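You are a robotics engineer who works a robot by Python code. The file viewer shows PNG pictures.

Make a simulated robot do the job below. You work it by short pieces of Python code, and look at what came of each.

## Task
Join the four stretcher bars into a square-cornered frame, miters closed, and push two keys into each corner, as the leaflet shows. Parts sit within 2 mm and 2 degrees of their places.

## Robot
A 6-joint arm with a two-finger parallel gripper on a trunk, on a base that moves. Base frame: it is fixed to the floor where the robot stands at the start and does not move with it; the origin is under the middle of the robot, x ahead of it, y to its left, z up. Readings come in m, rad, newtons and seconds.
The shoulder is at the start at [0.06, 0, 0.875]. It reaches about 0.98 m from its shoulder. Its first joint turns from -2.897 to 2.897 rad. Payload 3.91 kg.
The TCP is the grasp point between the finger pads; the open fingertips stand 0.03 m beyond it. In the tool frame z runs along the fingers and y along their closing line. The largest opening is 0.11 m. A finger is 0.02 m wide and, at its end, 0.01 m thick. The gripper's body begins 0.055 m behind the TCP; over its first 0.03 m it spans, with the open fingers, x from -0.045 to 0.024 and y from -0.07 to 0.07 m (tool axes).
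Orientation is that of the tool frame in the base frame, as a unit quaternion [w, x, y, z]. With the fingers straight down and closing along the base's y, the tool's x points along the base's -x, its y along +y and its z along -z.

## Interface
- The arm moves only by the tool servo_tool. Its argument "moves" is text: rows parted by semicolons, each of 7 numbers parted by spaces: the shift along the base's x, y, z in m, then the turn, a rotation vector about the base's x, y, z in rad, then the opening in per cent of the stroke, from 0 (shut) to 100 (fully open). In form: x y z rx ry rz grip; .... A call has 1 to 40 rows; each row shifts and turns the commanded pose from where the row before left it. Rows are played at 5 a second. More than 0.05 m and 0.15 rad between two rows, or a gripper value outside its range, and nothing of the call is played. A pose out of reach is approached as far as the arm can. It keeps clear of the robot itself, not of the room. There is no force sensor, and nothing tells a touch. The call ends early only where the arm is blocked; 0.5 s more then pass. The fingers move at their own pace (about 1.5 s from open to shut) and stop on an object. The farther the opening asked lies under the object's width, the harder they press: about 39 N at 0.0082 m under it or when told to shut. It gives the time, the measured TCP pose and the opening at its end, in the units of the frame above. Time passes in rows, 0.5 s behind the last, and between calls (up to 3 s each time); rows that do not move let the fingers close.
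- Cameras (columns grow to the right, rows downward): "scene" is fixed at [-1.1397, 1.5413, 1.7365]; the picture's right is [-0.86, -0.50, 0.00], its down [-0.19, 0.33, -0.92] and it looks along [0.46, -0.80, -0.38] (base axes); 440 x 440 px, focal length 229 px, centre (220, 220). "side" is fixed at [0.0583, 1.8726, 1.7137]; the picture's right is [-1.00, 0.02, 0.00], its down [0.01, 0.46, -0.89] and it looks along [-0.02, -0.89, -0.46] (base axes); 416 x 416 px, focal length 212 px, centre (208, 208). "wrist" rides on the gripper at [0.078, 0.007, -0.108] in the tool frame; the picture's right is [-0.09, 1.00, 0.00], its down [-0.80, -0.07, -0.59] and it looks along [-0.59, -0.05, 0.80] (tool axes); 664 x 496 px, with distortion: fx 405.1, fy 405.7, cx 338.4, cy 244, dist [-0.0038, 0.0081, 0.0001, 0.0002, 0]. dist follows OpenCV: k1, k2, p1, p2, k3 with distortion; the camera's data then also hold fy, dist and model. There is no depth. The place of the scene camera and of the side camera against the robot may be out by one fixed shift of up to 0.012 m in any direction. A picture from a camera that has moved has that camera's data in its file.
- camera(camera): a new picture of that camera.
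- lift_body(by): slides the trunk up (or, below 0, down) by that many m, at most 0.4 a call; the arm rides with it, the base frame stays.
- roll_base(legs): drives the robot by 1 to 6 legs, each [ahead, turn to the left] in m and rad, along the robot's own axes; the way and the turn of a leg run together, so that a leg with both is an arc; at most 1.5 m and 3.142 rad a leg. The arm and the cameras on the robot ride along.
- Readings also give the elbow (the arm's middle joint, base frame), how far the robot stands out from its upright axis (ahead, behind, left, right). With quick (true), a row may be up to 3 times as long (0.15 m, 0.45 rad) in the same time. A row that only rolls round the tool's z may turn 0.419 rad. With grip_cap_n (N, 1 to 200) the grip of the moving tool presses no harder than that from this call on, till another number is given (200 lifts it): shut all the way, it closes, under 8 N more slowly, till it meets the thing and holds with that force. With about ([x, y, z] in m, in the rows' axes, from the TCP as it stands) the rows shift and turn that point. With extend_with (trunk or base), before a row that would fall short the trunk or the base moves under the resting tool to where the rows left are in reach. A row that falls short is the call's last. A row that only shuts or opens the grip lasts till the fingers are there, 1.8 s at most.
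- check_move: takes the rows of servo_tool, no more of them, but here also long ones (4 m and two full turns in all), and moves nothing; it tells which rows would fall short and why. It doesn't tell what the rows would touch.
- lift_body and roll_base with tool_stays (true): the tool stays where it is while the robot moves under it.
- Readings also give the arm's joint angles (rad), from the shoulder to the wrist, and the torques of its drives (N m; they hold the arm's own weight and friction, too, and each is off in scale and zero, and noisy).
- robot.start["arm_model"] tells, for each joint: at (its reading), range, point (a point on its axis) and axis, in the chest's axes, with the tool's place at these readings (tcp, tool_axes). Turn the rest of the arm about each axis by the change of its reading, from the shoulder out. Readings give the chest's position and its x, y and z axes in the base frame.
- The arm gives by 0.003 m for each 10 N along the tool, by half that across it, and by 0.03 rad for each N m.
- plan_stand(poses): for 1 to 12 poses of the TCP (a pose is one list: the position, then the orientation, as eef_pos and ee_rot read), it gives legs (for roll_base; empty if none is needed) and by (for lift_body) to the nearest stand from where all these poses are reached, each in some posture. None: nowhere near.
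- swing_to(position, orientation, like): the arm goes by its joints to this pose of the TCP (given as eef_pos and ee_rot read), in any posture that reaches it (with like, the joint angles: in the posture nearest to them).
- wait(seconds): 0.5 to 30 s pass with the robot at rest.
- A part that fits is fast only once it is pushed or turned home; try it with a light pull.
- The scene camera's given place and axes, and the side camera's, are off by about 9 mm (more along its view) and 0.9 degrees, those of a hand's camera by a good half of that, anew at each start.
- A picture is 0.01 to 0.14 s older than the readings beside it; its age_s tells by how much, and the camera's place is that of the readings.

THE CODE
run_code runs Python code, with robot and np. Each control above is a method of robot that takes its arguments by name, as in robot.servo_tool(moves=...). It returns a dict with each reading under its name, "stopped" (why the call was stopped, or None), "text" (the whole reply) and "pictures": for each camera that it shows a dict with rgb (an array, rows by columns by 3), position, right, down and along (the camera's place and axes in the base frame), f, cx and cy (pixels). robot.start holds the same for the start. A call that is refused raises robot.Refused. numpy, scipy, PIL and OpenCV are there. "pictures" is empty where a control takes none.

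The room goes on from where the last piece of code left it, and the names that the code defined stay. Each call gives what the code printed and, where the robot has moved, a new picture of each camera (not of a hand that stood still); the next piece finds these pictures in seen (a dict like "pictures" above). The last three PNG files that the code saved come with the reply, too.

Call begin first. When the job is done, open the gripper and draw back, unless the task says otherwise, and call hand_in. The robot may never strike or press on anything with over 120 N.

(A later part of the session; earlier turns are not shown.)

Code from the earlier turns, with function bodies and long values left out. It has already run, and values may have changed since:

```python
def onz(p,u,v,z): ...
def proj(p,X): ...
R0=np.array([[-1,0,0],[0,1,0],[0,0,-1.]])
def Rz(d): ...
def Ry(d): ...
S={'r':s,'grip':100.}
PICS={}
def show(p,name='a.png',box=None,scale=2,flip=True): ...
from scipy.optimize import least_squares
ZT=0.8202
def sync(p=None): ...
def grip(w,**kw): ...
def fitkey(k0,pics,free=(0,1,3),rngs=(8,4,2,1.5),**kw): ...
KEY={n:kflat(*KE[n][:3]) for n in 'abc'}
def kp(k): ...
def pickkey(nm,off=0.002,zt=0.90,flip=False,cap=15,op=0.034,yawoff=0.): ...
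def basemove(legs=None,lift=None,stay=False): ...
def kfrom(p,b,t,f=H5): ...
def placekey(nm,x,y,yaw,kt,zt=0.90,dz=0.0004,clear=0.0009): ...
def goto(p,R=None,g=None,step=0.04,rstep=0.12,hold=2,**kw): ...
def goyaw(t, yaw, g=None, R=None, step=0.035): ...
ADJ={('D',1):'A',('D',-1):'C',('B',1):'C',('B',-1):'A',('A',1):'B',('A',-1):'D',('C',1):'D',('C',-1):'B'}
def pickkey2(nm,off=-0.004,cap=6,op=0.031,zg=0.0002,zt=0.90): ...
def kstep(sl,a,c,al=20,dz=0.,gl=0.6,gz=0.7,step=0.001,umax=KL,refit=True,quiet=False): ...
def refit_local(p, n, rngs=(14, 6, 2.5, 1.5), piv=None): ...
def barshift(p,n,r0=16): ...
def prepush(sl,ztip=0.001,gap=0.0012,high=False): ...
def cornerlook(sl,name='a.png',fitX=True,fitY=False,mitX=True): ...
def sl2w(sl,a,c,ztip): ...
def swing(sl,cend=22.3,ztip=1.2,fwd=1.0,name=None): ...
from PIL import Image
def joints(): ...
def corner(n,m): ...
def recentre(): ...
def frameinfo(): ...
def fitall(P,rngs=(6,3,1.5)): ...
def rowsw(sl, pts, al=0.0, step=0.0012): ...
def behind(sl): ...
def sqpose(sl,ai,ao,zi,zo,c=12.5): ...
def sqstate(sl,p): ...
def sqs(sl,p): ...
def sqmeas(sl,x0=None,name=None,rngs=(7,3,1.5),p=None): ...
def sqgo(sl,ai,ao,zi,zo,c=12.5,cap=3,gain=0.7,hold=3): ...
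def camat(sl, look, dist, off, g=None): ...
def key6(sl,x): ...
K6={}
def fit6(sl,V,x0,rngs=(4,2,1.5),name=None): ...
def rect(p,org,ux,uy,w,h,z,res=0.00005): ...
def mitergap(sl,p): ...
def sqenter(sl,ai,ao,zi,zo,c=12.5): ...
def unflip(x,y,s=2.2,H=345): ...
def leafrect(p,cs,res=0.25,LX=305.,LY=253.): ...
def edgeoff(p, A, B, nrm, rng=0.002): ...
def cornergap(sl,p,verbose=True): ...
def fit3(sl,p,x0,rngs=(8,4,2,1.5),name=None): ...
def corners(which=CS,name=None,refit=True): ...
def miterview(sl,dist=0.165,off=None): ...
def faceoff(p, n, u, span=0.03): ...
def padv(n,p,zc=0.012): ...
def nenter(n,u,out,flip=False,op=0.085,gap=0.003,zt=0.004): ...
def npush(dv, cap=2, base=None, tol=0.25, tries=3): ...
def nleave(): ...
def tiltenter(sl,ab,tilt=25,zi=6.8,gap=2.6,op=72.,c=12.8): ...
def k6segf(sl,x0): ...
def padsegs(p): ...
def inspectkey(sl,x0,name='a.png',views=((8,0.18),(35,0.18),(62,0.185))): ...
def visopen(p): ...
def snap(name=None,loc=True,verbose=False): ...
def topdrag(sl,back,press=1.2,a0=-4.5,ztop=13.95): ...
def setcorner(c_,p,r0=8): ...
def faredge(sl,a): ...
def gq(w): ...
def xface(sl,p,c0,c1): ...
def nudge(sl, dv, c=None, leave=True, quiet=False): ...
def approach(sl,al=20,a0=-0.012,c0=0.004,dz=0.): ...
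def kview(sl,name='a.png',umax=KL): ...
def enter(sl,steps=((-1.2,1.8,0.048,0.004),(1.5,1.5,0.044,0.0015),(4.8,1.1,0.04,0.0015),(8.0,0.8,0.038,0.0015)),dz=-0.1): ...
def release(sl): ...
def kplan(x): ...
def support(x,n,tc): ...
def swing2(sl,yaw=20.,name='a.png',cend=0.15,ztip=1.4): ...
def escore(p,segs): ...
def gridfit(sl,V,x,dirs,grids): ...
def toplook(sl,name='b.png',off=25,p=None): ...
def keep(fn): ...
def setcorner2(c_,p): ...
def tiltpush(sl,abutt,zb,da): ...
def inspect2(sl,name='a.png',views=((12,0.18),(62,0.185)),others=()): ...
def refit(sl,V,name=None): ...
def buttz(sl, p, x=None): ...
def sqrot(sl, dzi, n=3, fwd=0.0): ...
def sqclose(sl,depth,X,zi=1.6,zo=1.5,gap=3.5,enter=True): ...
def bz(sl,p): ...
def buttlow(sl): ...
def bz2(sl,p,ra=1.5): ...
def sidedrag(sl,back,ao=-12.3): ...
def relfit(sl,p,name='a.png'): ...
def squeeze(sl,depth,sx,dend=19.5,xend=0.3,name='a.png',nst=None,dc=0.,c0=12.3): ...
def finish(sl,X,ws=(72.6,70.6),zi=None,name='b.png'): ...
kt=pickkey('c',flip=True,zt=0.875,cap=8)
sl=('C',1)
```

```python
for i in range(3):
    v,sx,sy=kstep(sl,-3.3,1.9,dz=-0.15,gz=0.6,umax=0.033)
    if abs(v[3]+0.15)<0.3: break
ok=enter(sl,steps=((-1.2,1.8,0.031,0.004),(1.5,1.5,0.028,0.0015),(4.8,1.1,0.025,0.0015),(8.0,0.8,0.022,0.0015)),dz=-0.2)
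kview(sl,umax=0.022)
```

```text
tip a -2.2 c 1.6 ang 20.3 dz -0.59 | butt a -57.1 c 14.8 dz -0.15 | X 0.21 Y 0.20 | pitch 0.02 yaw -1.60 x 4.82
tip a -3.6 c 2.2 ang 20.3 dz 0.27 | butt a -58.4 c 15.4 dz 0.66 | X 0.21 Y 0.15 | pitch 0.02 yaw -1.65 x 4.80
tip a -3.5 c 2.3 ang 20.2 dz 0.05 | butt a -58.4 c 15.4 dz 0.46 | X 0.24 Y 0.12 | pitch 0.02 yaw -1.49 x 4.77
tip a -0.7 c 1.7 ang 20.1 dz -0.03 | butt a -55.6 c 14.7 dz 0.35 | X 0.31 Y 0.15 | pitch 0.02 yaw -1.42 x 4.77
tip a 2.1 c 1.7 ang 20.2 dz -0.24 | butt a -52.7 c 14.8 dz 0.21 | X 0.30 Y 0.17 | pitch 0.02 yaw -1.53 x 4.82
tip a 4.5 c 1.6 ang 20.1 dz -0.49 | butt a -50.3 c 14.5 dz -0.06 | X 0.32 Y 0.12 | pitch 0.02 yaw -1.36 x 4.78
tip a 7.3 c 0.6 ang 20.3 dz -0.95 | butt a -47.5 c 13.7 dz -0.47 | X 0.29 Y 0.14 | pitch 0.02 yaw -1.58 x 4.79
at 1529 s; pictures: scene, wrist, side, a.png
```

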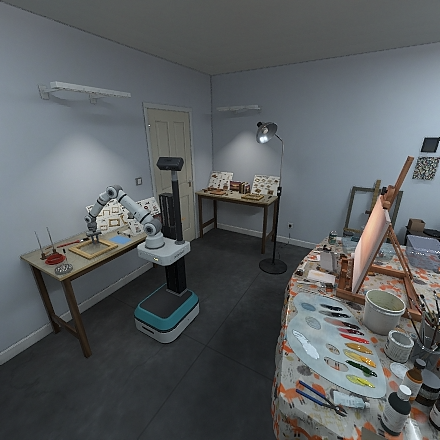

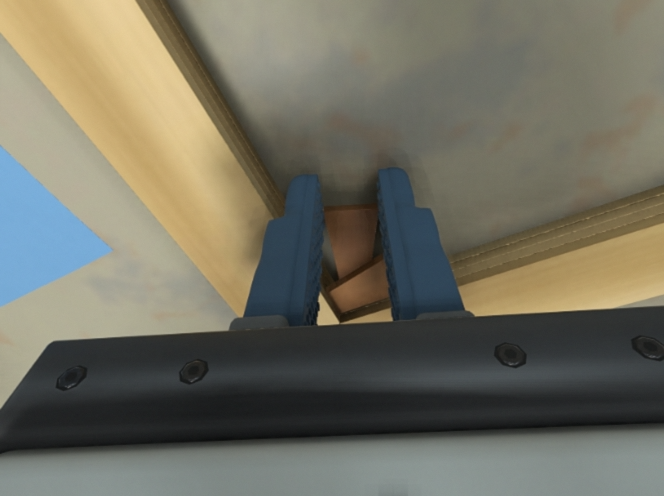

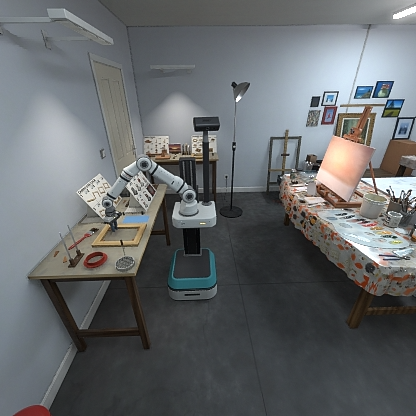

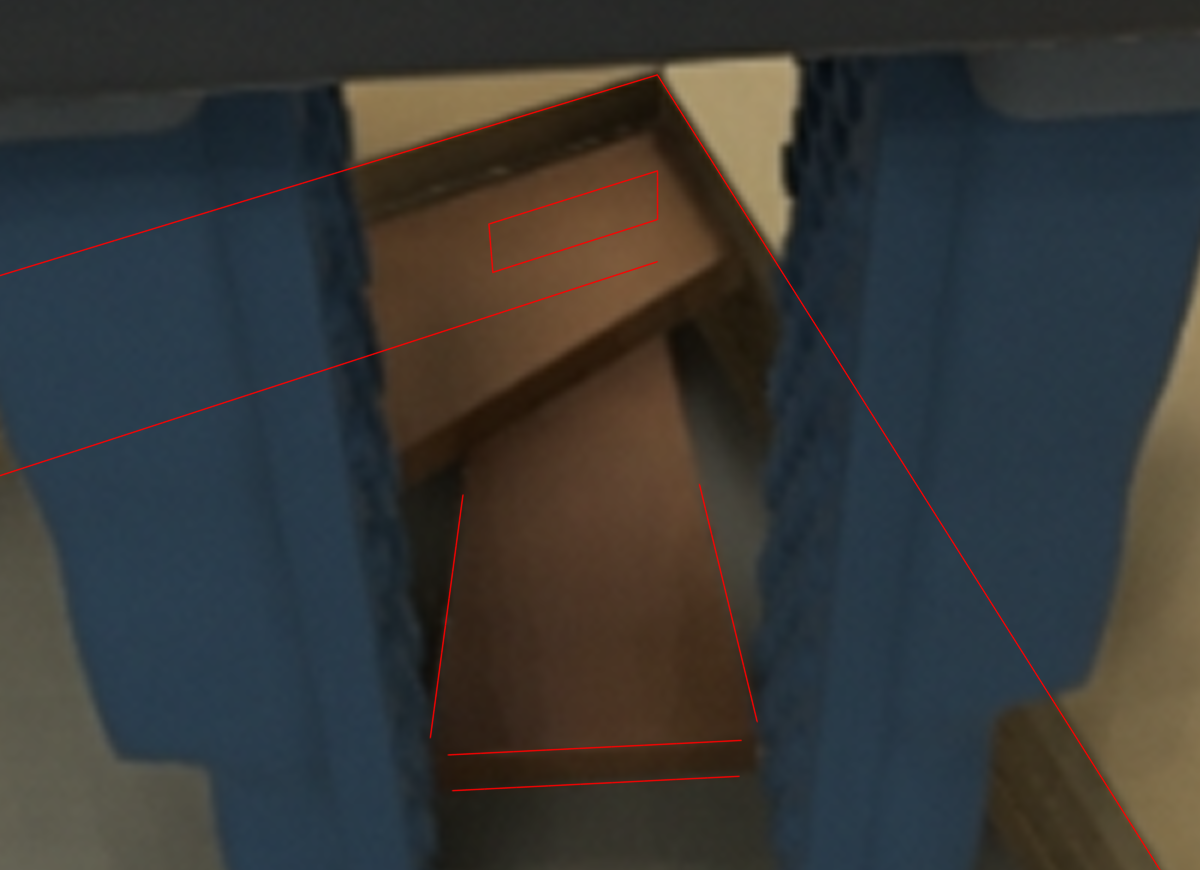

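```python
p,sx=release(sl)
print(K6[sl],sx,barshift(p,ADJ[sl],r0=8))
show(p,'a.png',box=(250,130,450,335),scale=5)
```

```text
[ 0.0073  0.0006  0.3535  0.0927 -0.0006  0.    ] 0.2899936946781521 2.132230189996606
at 1532 s; pictures: scene, wrist, side, a.png
```

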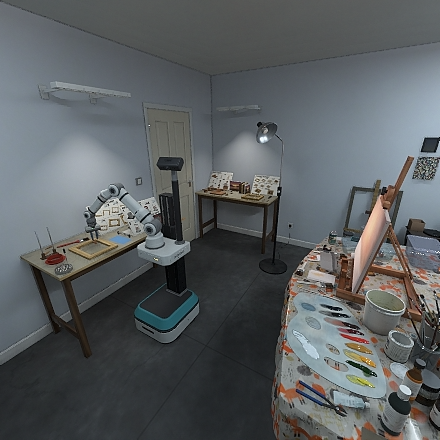

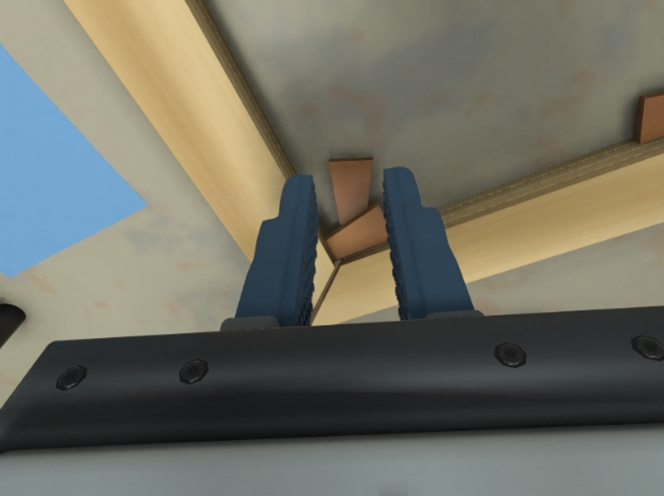

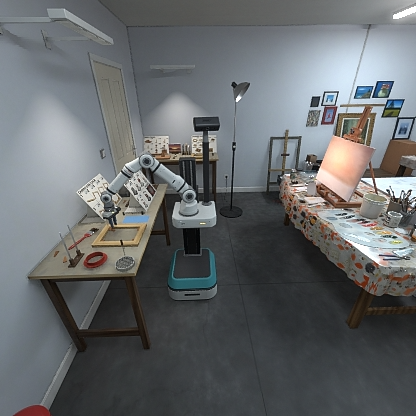

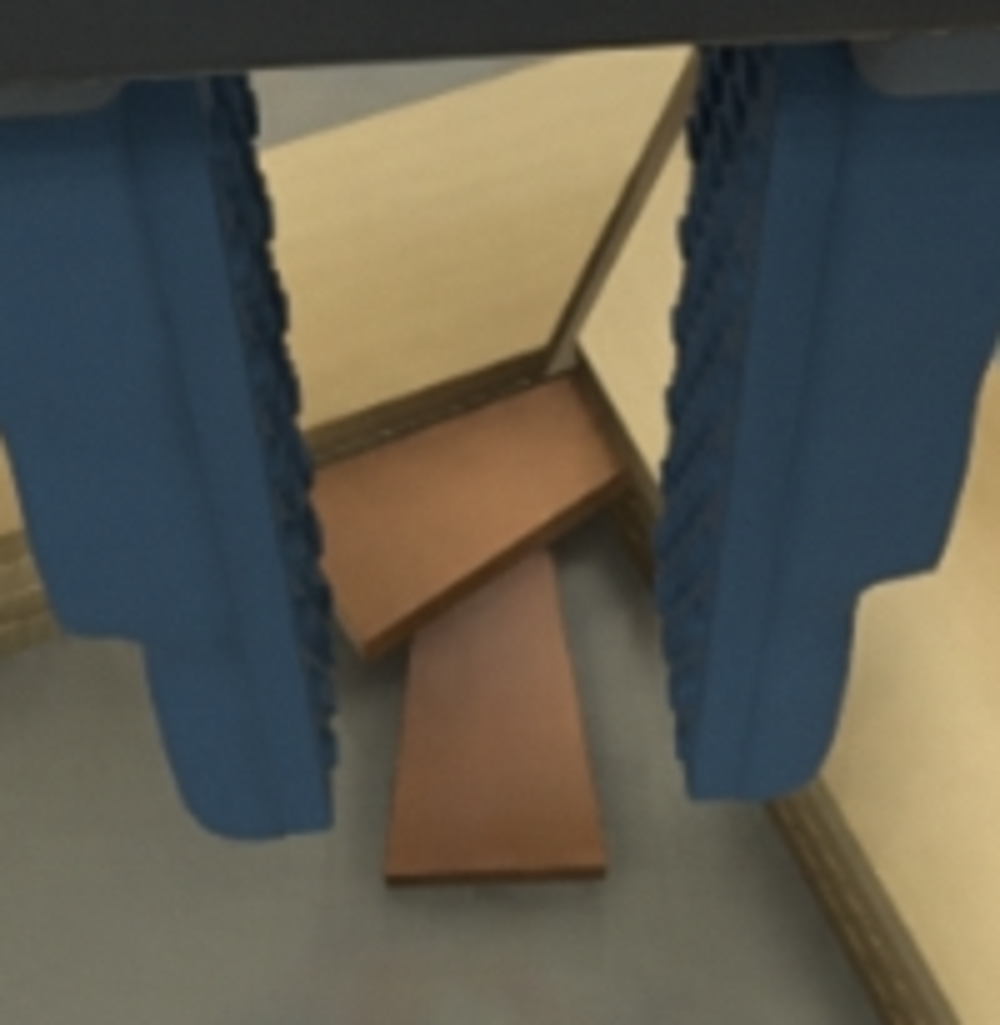

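```python
relfit(sl,p)
p=nudge(('D',-1),-1.8)
swing2(sl,name='c.png')
p,sx,sy=toplook(sl)
```

```text
  released: a 7.06 c 0.91 ang 21.01 droop 5.3 115 0.19
  nudge ('D', -1) want -1.54 at the finger, moved -1.67; op 87.4/87.5 36
  swung: travel 16.3 op 71.5/71.6 ztip 1.5 X 0.34->0.39 Y 0.76->0.74 17
  ('C', 1) depth 8.28 (a 8.52) c 0.51 ang 6.13 | near butt a -47.87 c -0.12 | X 0.24 Y 0.88 130 0.2 78
at 1559 s; pictures: scene, wrist, side, a.png, c.png, b.png
```

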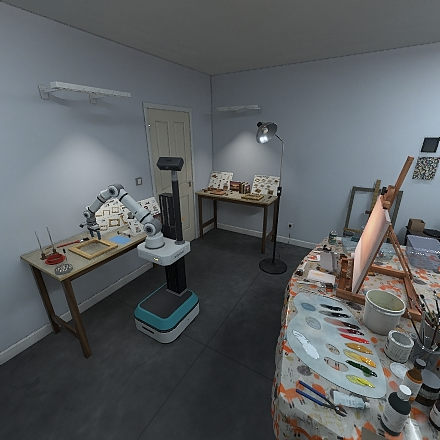

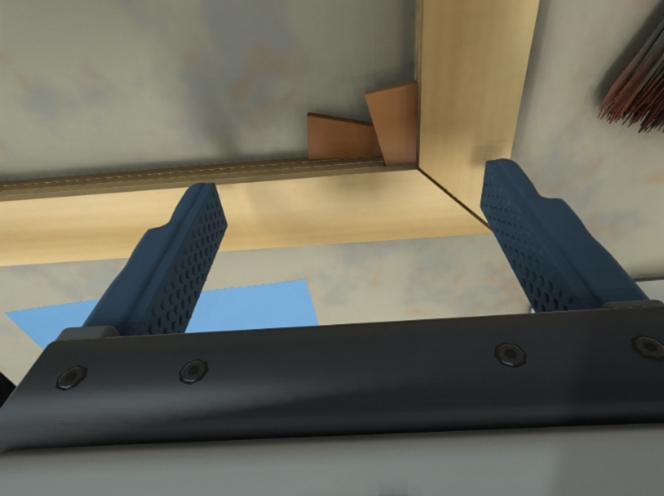

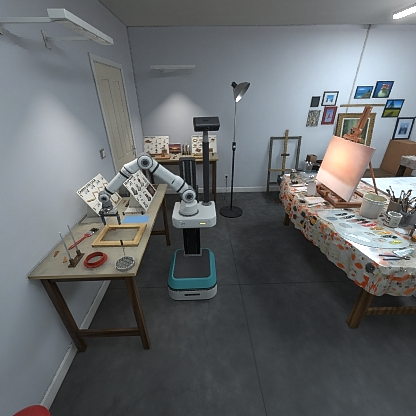

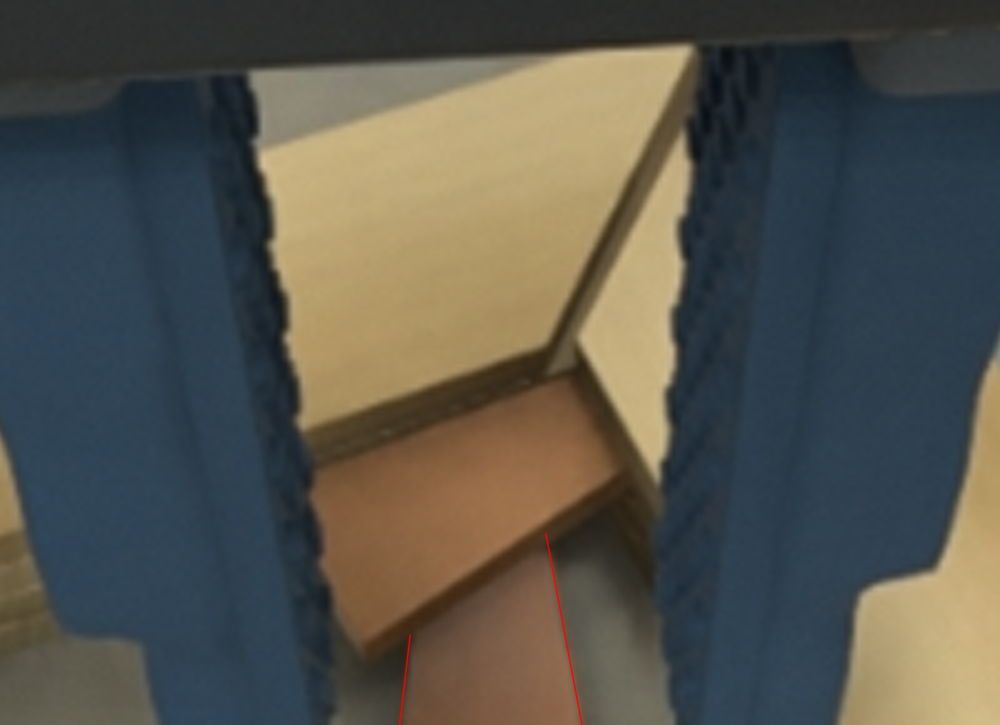

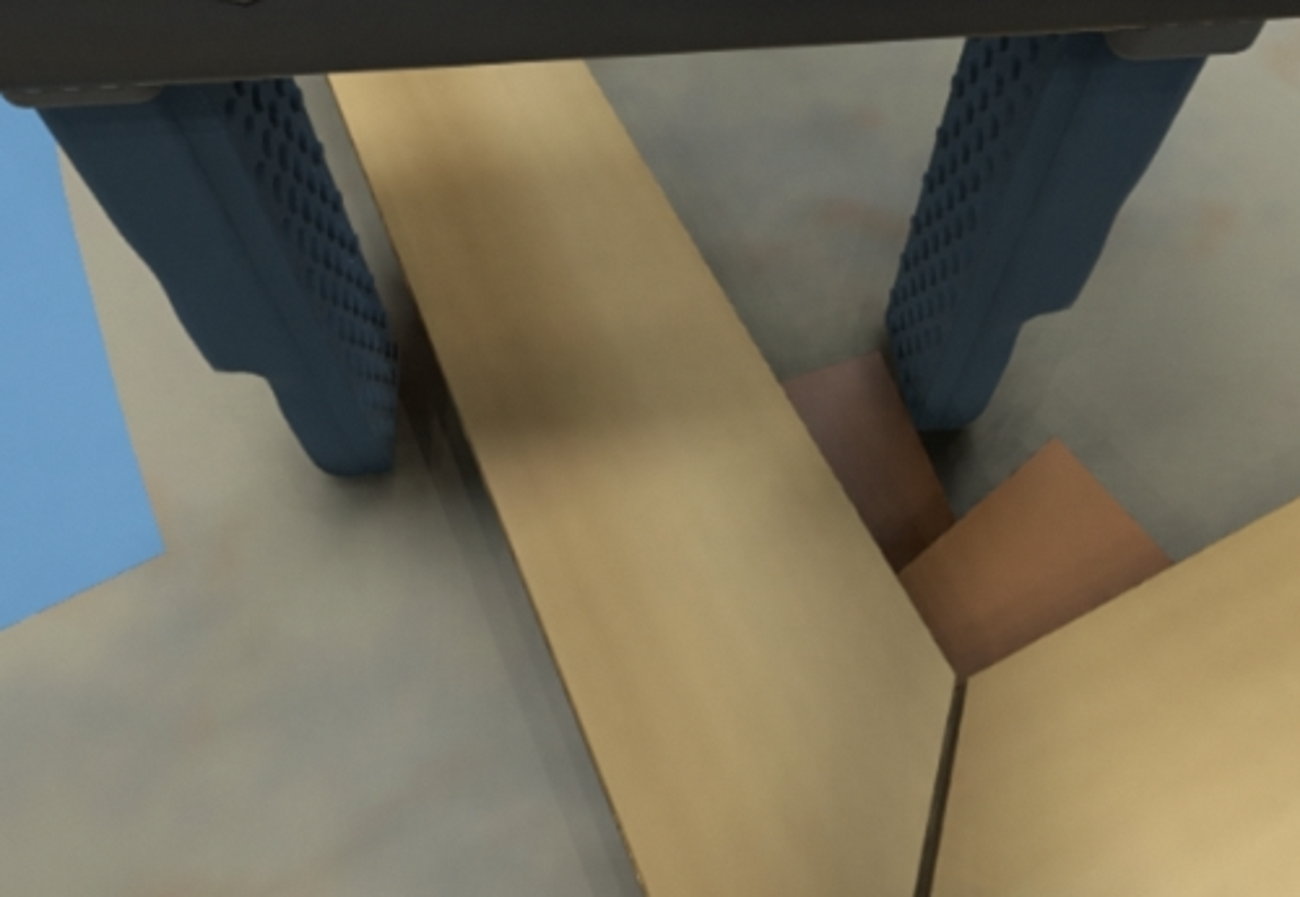

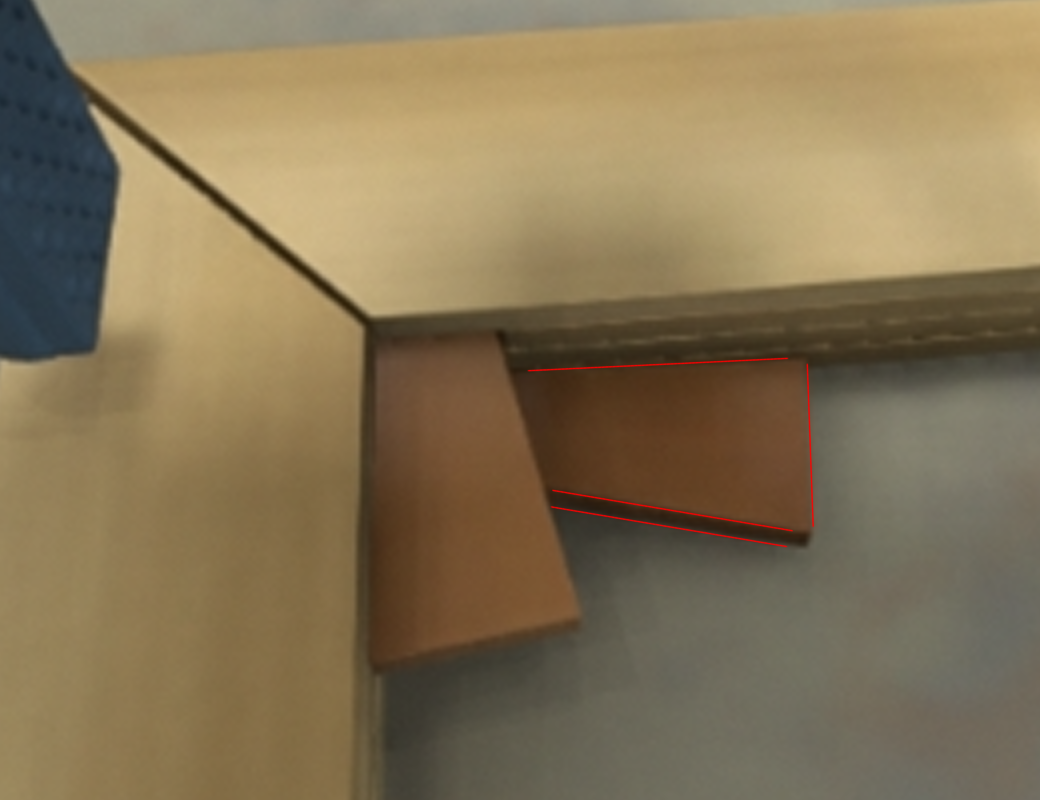

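```python
sync()
squeeze(sl,8.28,sx,dend=20,xend=0.1,dc=0,c0=12.6)
p,sx,sy=toplook(sl)
```

```text
inner a -48.1 c 11.8 z 0.8 | outer a 39.6 c 11.7 z 5.2 | op 87.8 X 0.17
   inner a -43.7 c 12.0 z 3.2 | outer a 40.1 c 11.9 z 5.6 | op 83.9 X 1.08
   inner a -41.1 c 12.7 z 4.5 | outer a 38.9 c 12.6 z 5.9 | op 80.0 X 0.34
   inner a -35.8 c 11.2 z 5.8 | outer a 37.6 c 11.1 z 6.3 | op 73.4 X -0.55
  ('C', 1) depth 21.16 (a 20.61) c 1.44 ang 4.45 | near butt a -35.73 c -0.85 | X -0.55 Y 1.06 83 0.19 74
at 1571 s; pictures: scene, wrist, side, a.png, b.png
```

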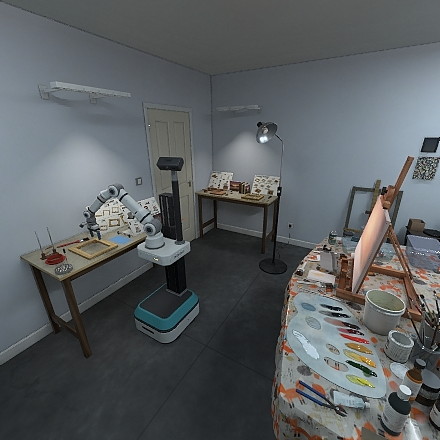

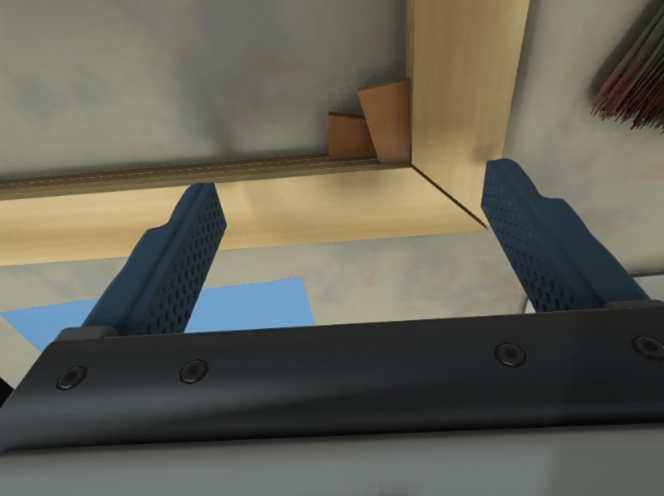

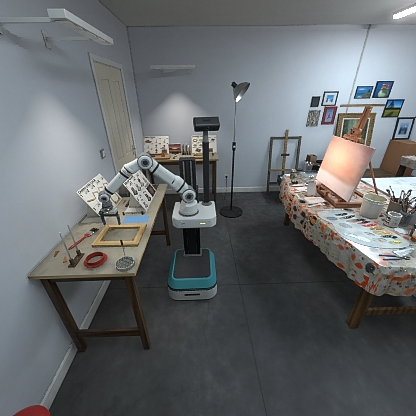

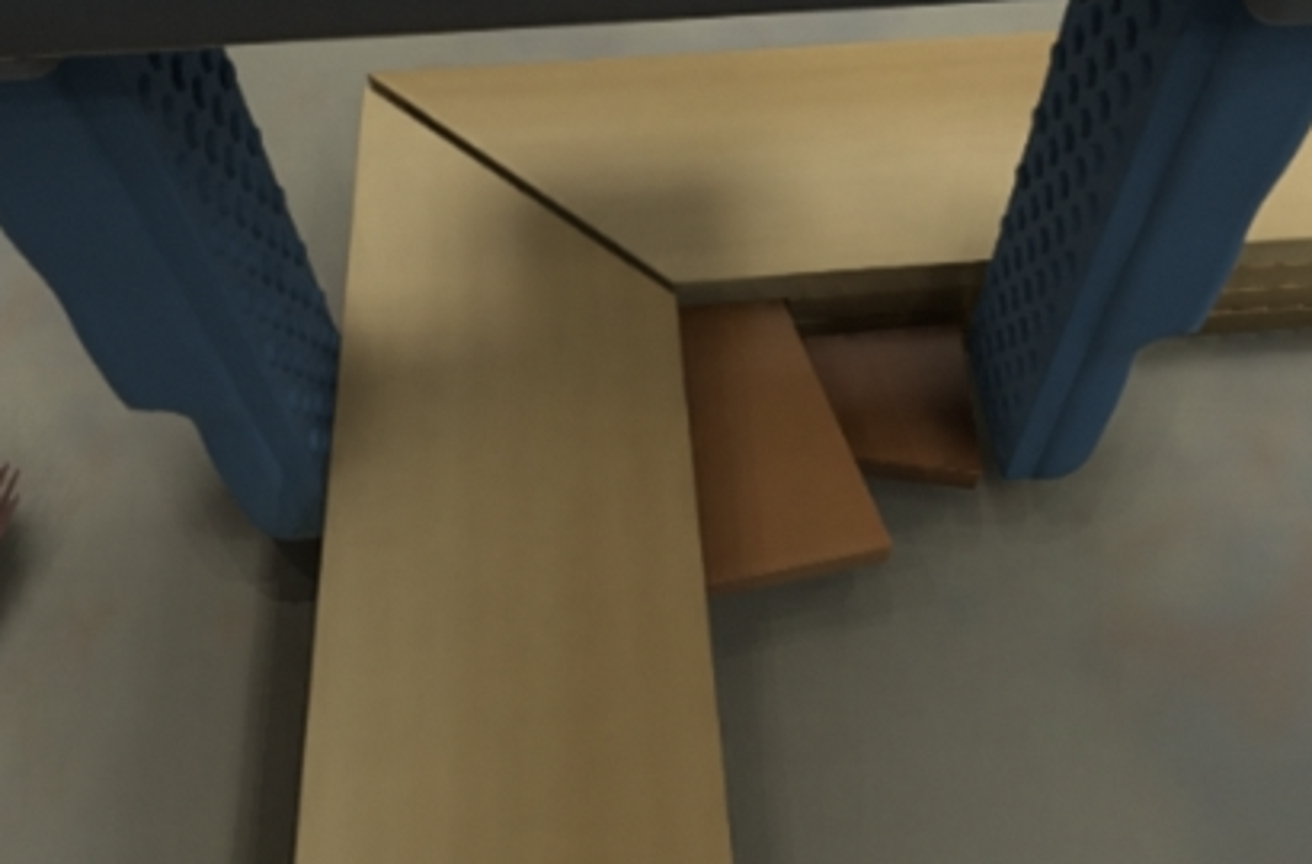

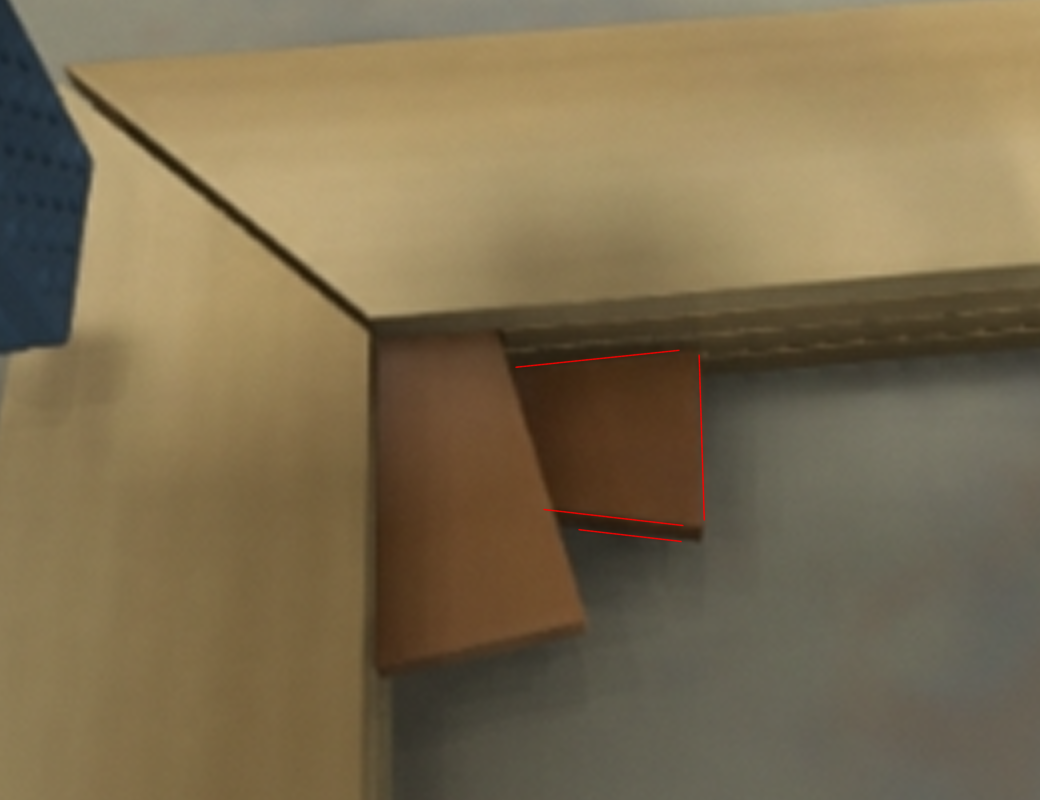

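```python
p=nudge(('D',-1),-1.0)
finish(sl,-0.2)
V=inspect2(sl,views=((14,0.18),(62,0.185)))
```

```text
nudge ('D', -1) want -0.86 at the finger, moved -1.16; op 85.4/85.3 46
  open  inner a -40.0 c 13.0 z 0.9 | outer a 45.0 c 12.7 z 1.0 | op 85.0
  shut  inner a -34.0 c 12.5 z 1.5 | outer a 38.4 c 12.8 z 1.6 | op 72.4 X 0.07 Y 0.10
  shut  inner a -32.9 c 12.6 z 1.4 | outer a 37.6 c 12.8 z 1.4 | op 70.5 X -0.52 Y 0.11
('C', 1) X in/out 0.21 0.13  Y in/out 0.12 -0.10 line [0.14 0.17 0.24] gap [0.69 0.61 0.6 ] => C out by 0.19, D out by 0.71
  X [0.09, 0.17] Y [0.13, 0.3] [61, 20]
('C', 1) tip a 24.23 c -0.50 ang 6.62 droop 3.25 dz -0.64 roll 0.69 | near butt a -32.17 c -0.65 98 0.1 sd [ 0.07  0.25  5.13 12.89  0.31  4.57]
at 1592 s; pictures: scene, wrist, side, b.png, a.png
```

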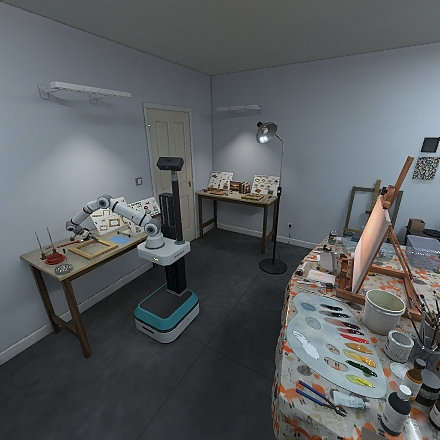

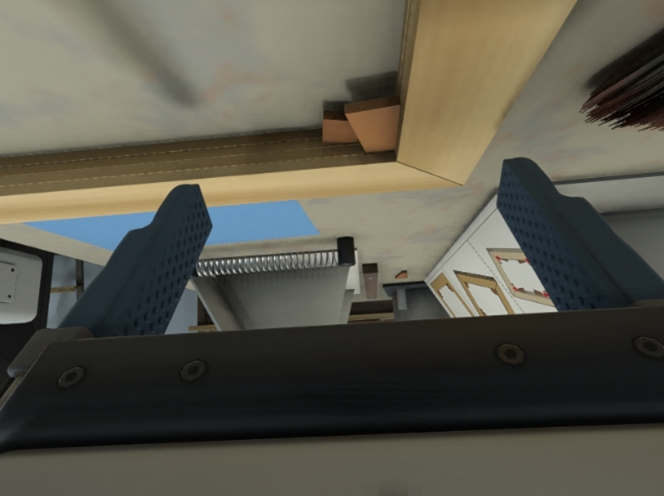

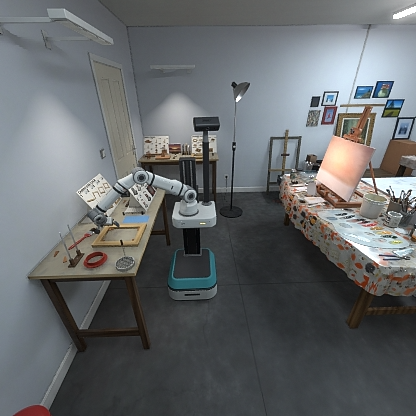

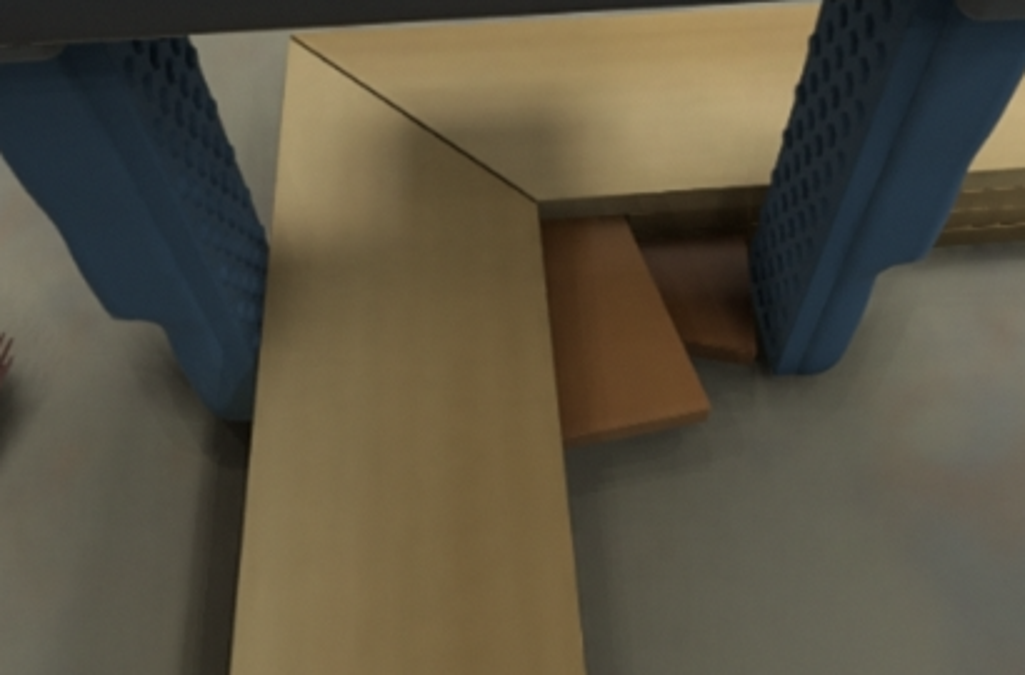

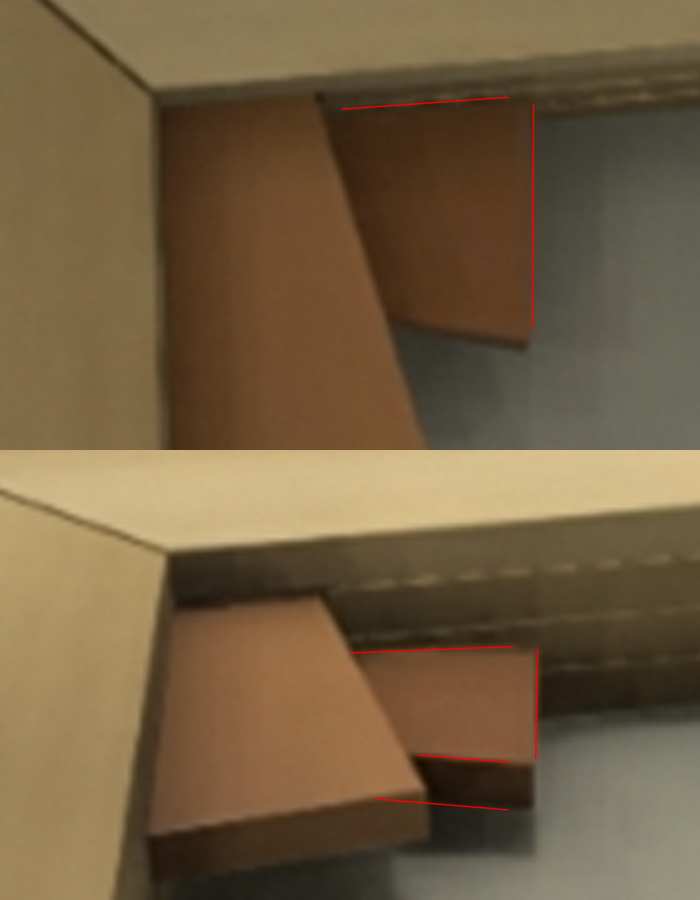

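```python
goto([S['cp'][0],S['cp'][1],0.93],step=0.012,hold=0)
goyaw([0.64,0.62,1.0],0.0);sync()
print(S['r']['text'])
print(PICS.keys())
Image.fromarray(PICS['rods1']['rgb']).save('a.png')
```

```text
clock: 1596.7
eef_pos: [0.6392, 0.618, 1.0002]
ee_rot: [0.004, -0.001, 1.0, 0.003]
opening: 0.1101
joint angles: [1.068, 0.396, 0.0, 1.77, 0.0, 0.965, 0.51]
joint torques: [-0.34, -12.36, -0.39, -9.04, -0.06, -0.01, 0.06]
elbow: [0.3527, 0.4538, 1.3813]
joints allow a turn about the tool's z of: [2.443, -3.491]
trunk travel left (down, up): [-0.455, 0.155]
robot x, y, heading: [0.1878, 0.3075, 1.582]
stands out: [0.38, 0.26, 0.263, 0.51]
chest position: [0.1873, 0.3059, 1.0265]
chest axes: [[-0.0091, 1.0, -0.0001], [-1.0, -0.0091, 0.0001], [0.0001, 0.0001, 1.0]]
dict_keys(['l1', 'l2', 'l3', 'l4', 'l5', 'l6', 's0', 's1', 's2', 's3', 's4', 's5', 's6', 'c0', 'c1', 'c2', 'c3', 'c4', 'c5', 'c6', 'c7', 'c8', 'c9', 'c10', 'c11', 'c12', 'c13', 'c14', 'k0', 'k1', 'k2', 'k3', 'v0', 'v1', 'v2', 'sv0', 'sv1', 'sv2', 'v3', 'v4', 'v5', 'j0', 'j1', 'a0', 'a1', 'a2', 'hA0', 'u0', 'u1', 'u2', 'rods1', 'keys'])
at 1597 s; pictures: scene, wrist, side, a.png
```

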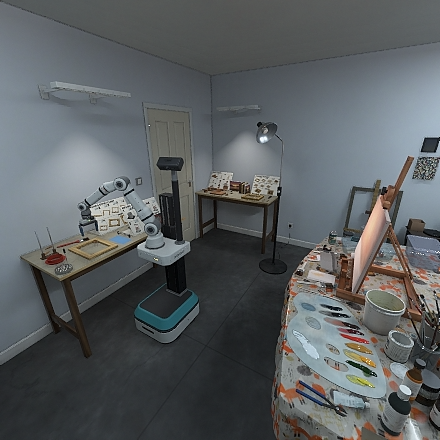

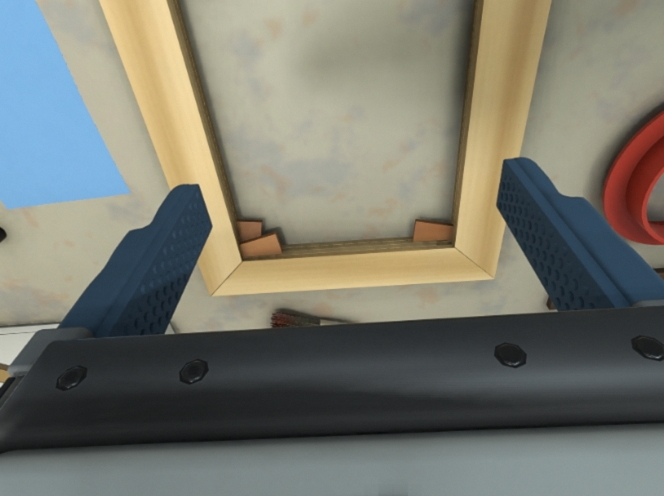

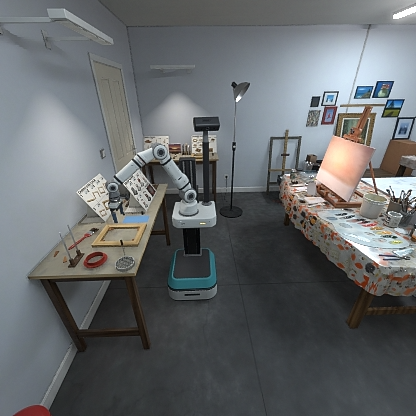

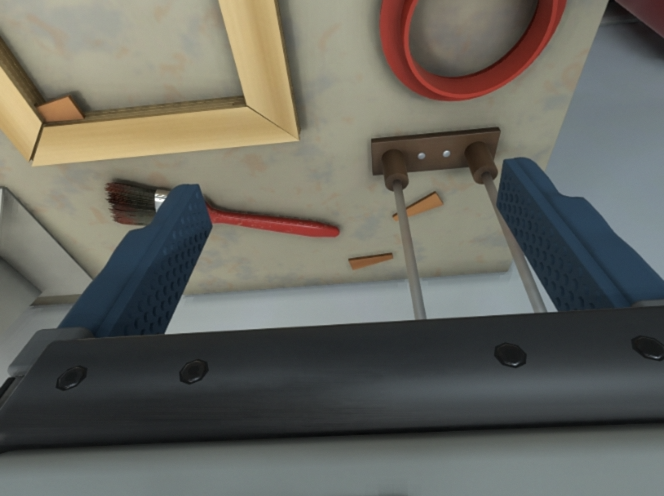

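```python
goto([0.60,0.55,1.14],step=0.03)
p=basemove(legs=[[0.30,0.0]])
print(S['r']['robot x, y, heading'],p['t'],p['nm'])
goto([0.66,0.74,1.12],Ry(-45)@R0,g=100);p1=snap('r1')
goto([0.66,0.95,1.12],Rz(-15)@Ry(-45)@R0,g=100);p2=snap('r2')
Image.fromarray(np.hstack([p1['rgb'][::-1,::-1],p2['rgb'][::-1,::-1]])).save('a.png');print(p1['nm'],p2['nm'])
```

```text
[0.1846, 0.6028, 1.581] [0.5981 0.8509 1.1387] 334
155 157
at 1604 s; pictures: scene, wrist, side, a.png
```

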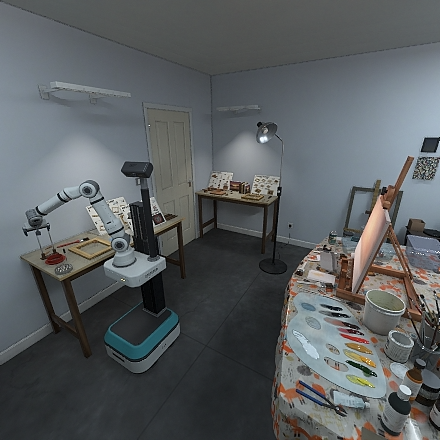

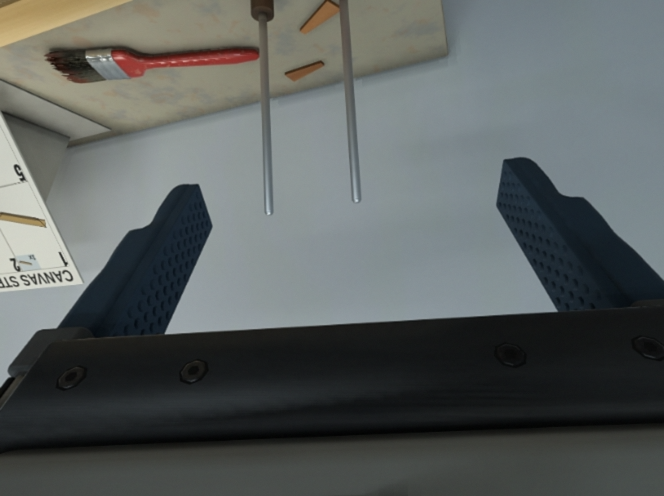

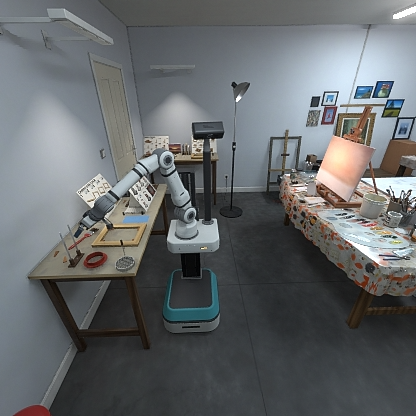

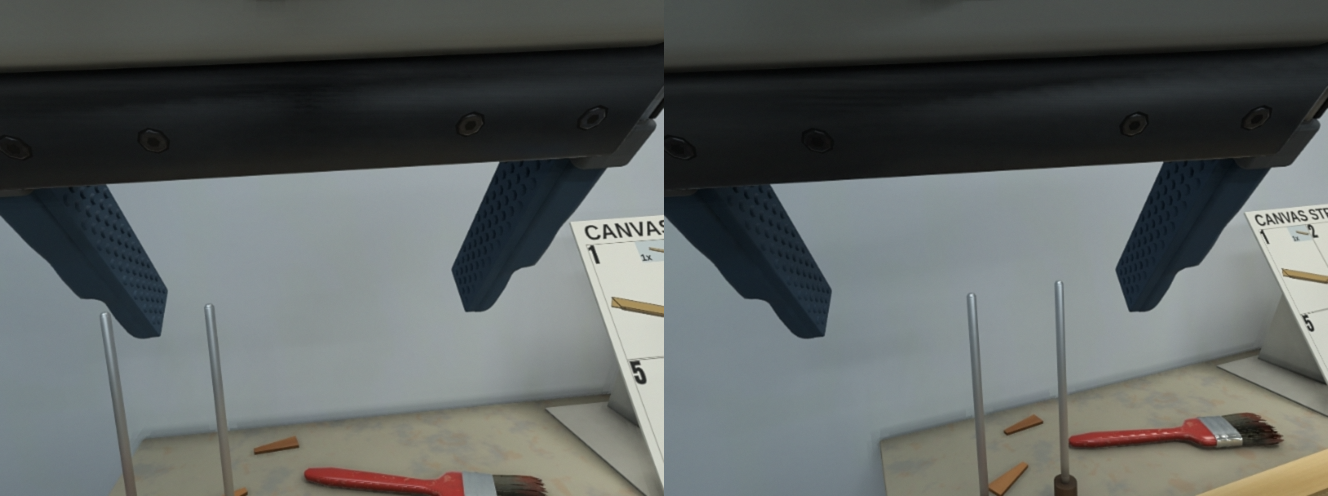

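```python
F=lambda u,v:(663-u,495-v)
def tri2(obs):
    r=least_squares(lambda X:np.concatenate([proj(p,X)[0]-np.array(uv) for p,uv in obs]),[0.85,0.85,1.0]);return r.x,np.abs(r.fun).max()
print('top1',tri2([(p1,F(209,305)),(p2,F(1059-664,282))]))
print('top2',tri2([(p1,F(105,314)),(p2,F(971-664,293))]))
pr=PICS['rods1']
print('base',onz(pr,397,186,ZT+0.04),onz(pr,487,178,ZT+0.04),onz(pr,393,155,ZT+0.006),onz(pr,478,148,ZT+0.006))
kf=kfrom(pr,(440,199),(394,218),f=lambda u,v:(u,v));kg=kfrom(pr,(350,263),(393,255),f=lambda u,v:(u,v))
for nm,k in(('f',kf),('g',kg)):
    k2,i=fitkey(k,[pr,p2],rngs=(4,2,1.5));print(nm,kp(k),kp(k2),i);KEY[nm]=k2
print(robot.start['arm_model'])
```

```text
top1 (array([0.8479, 0.8197, 1.0571]), np.float64(0.33399407258571046))
top2 (array([0.8481, 0.8998, 1.0572]), np.float64(0.8036908803135248))
base [0.8566 0.8215 0.8602] [0.8558 0.9044 0.8602] [0.8465 0.8214 0.8262] [0.8468 0.903  0.8262]
f [911.74 873.51 822.65][-64.12   0.     0.  ] [911.07 873.09 822.65][-61.77   0.     0.  ] {'n': 70, 'med': 0.09, 'sd': array([0.19, 0.17, 7.12])}
g [1012.69  768.41  822.65][100.23   0.     0.  ] [1017.27  768.2   822.65][102.44   0.     0.  ] {'n': 75, 'med': 0.09, 'sd': array([0.3 , 0.16, 9.79])}
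{'at': [-0.011, -0.08692, 0.0, 1.58808, -0.00017, 1.64061, 0.011], 'range': [[-2.86234, 2.86234], [-1.46608, 2.05949], [0.0, 0.0], [0.03491, 2.56563], [-2.86234, 2.86234], [-2.00713, 2.00713], [-3.00197, 3.00197]], 'point': [[0.06, 0.0, -0.1598], [0.06, 0.0, 0.0002], [0.0495, -0.0001, 0.1197], [0.0628, 0.0, 0.4019], [0.1783, 0.0013, 0.4479], [0.4293, 0.004, 0.4654], [0.4293, 0.004, 0.3954]], 'axis': [[0.0, 0.0, -1.0], [-0.0109, 0.9999, 0.0], [0.0, 0.0, 0.0], [-0.0109, 0.9999, 0.0], [0.9975, 0.0109, 0.0697], [-0.0109, 0.9999, -0.0001], [0.0, -0.0001, -1.0]], 'slides': [False, False, False, False, False, False, False], 'tcp': [0.4293, 0.004, 0.2604], 'tool_axes': [[-1.0, 0.0, 0.0], [0.0, 1.0, -0.0001], [0.0, -0.0001, -1.0]]}
at 1604 s; pictures: none, as the robot has not moved
```

```python
goto([0.60,0.95,1.20],R0,g=30)
goto([0.25,1.20,1.33],R0,g=30);sync()
def sideview():
    p=snap();c=robot.camera(camera='side')['pictures']['side'];u=proj(c,p['t']-p['Rt'][:,2]*0.12)[0]
    im=Image.fromarray(c['rgb']).crop((int(u[0]-60),int(u[1]-75),int(u[0]+60),int(u[1]+65))).resize((720,840),Image.BICUBIC);from PIL import ImageDraw
    d=ImageDraw.Draw(im)
    T=lambda v:tuple((proj(c,p['t']+p['Rt']@np.array(v))[0]+0.5-[int(u[0]-60),int(u[1]-75)])*6)
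    ax=0 if abs(p['Rt'][0,0])>0.7 else 1
    for z in(0.03,0,-0.055,-0.1,-0.15,-0.205):
        for w in np.arange(-0.1,0.121,0.02):
            v=[0,0,z];v[ax]=w;x,y=T(v);d.ellipse((x-2,y-2,x+2,y+2),fill=(255,0,0) if abs(w)>1e-6 else(0,255,0))
    return np.array(im)
i1=sideview()
goyaw([0.25,1.20,1.33],np.radians(-90+180));i2=sideview()
Image.fromarray(np.hstack([i1,i2])).save('a.png')
```

```text
at 1613 s; pictures: scene, wrist, side, a.png
```

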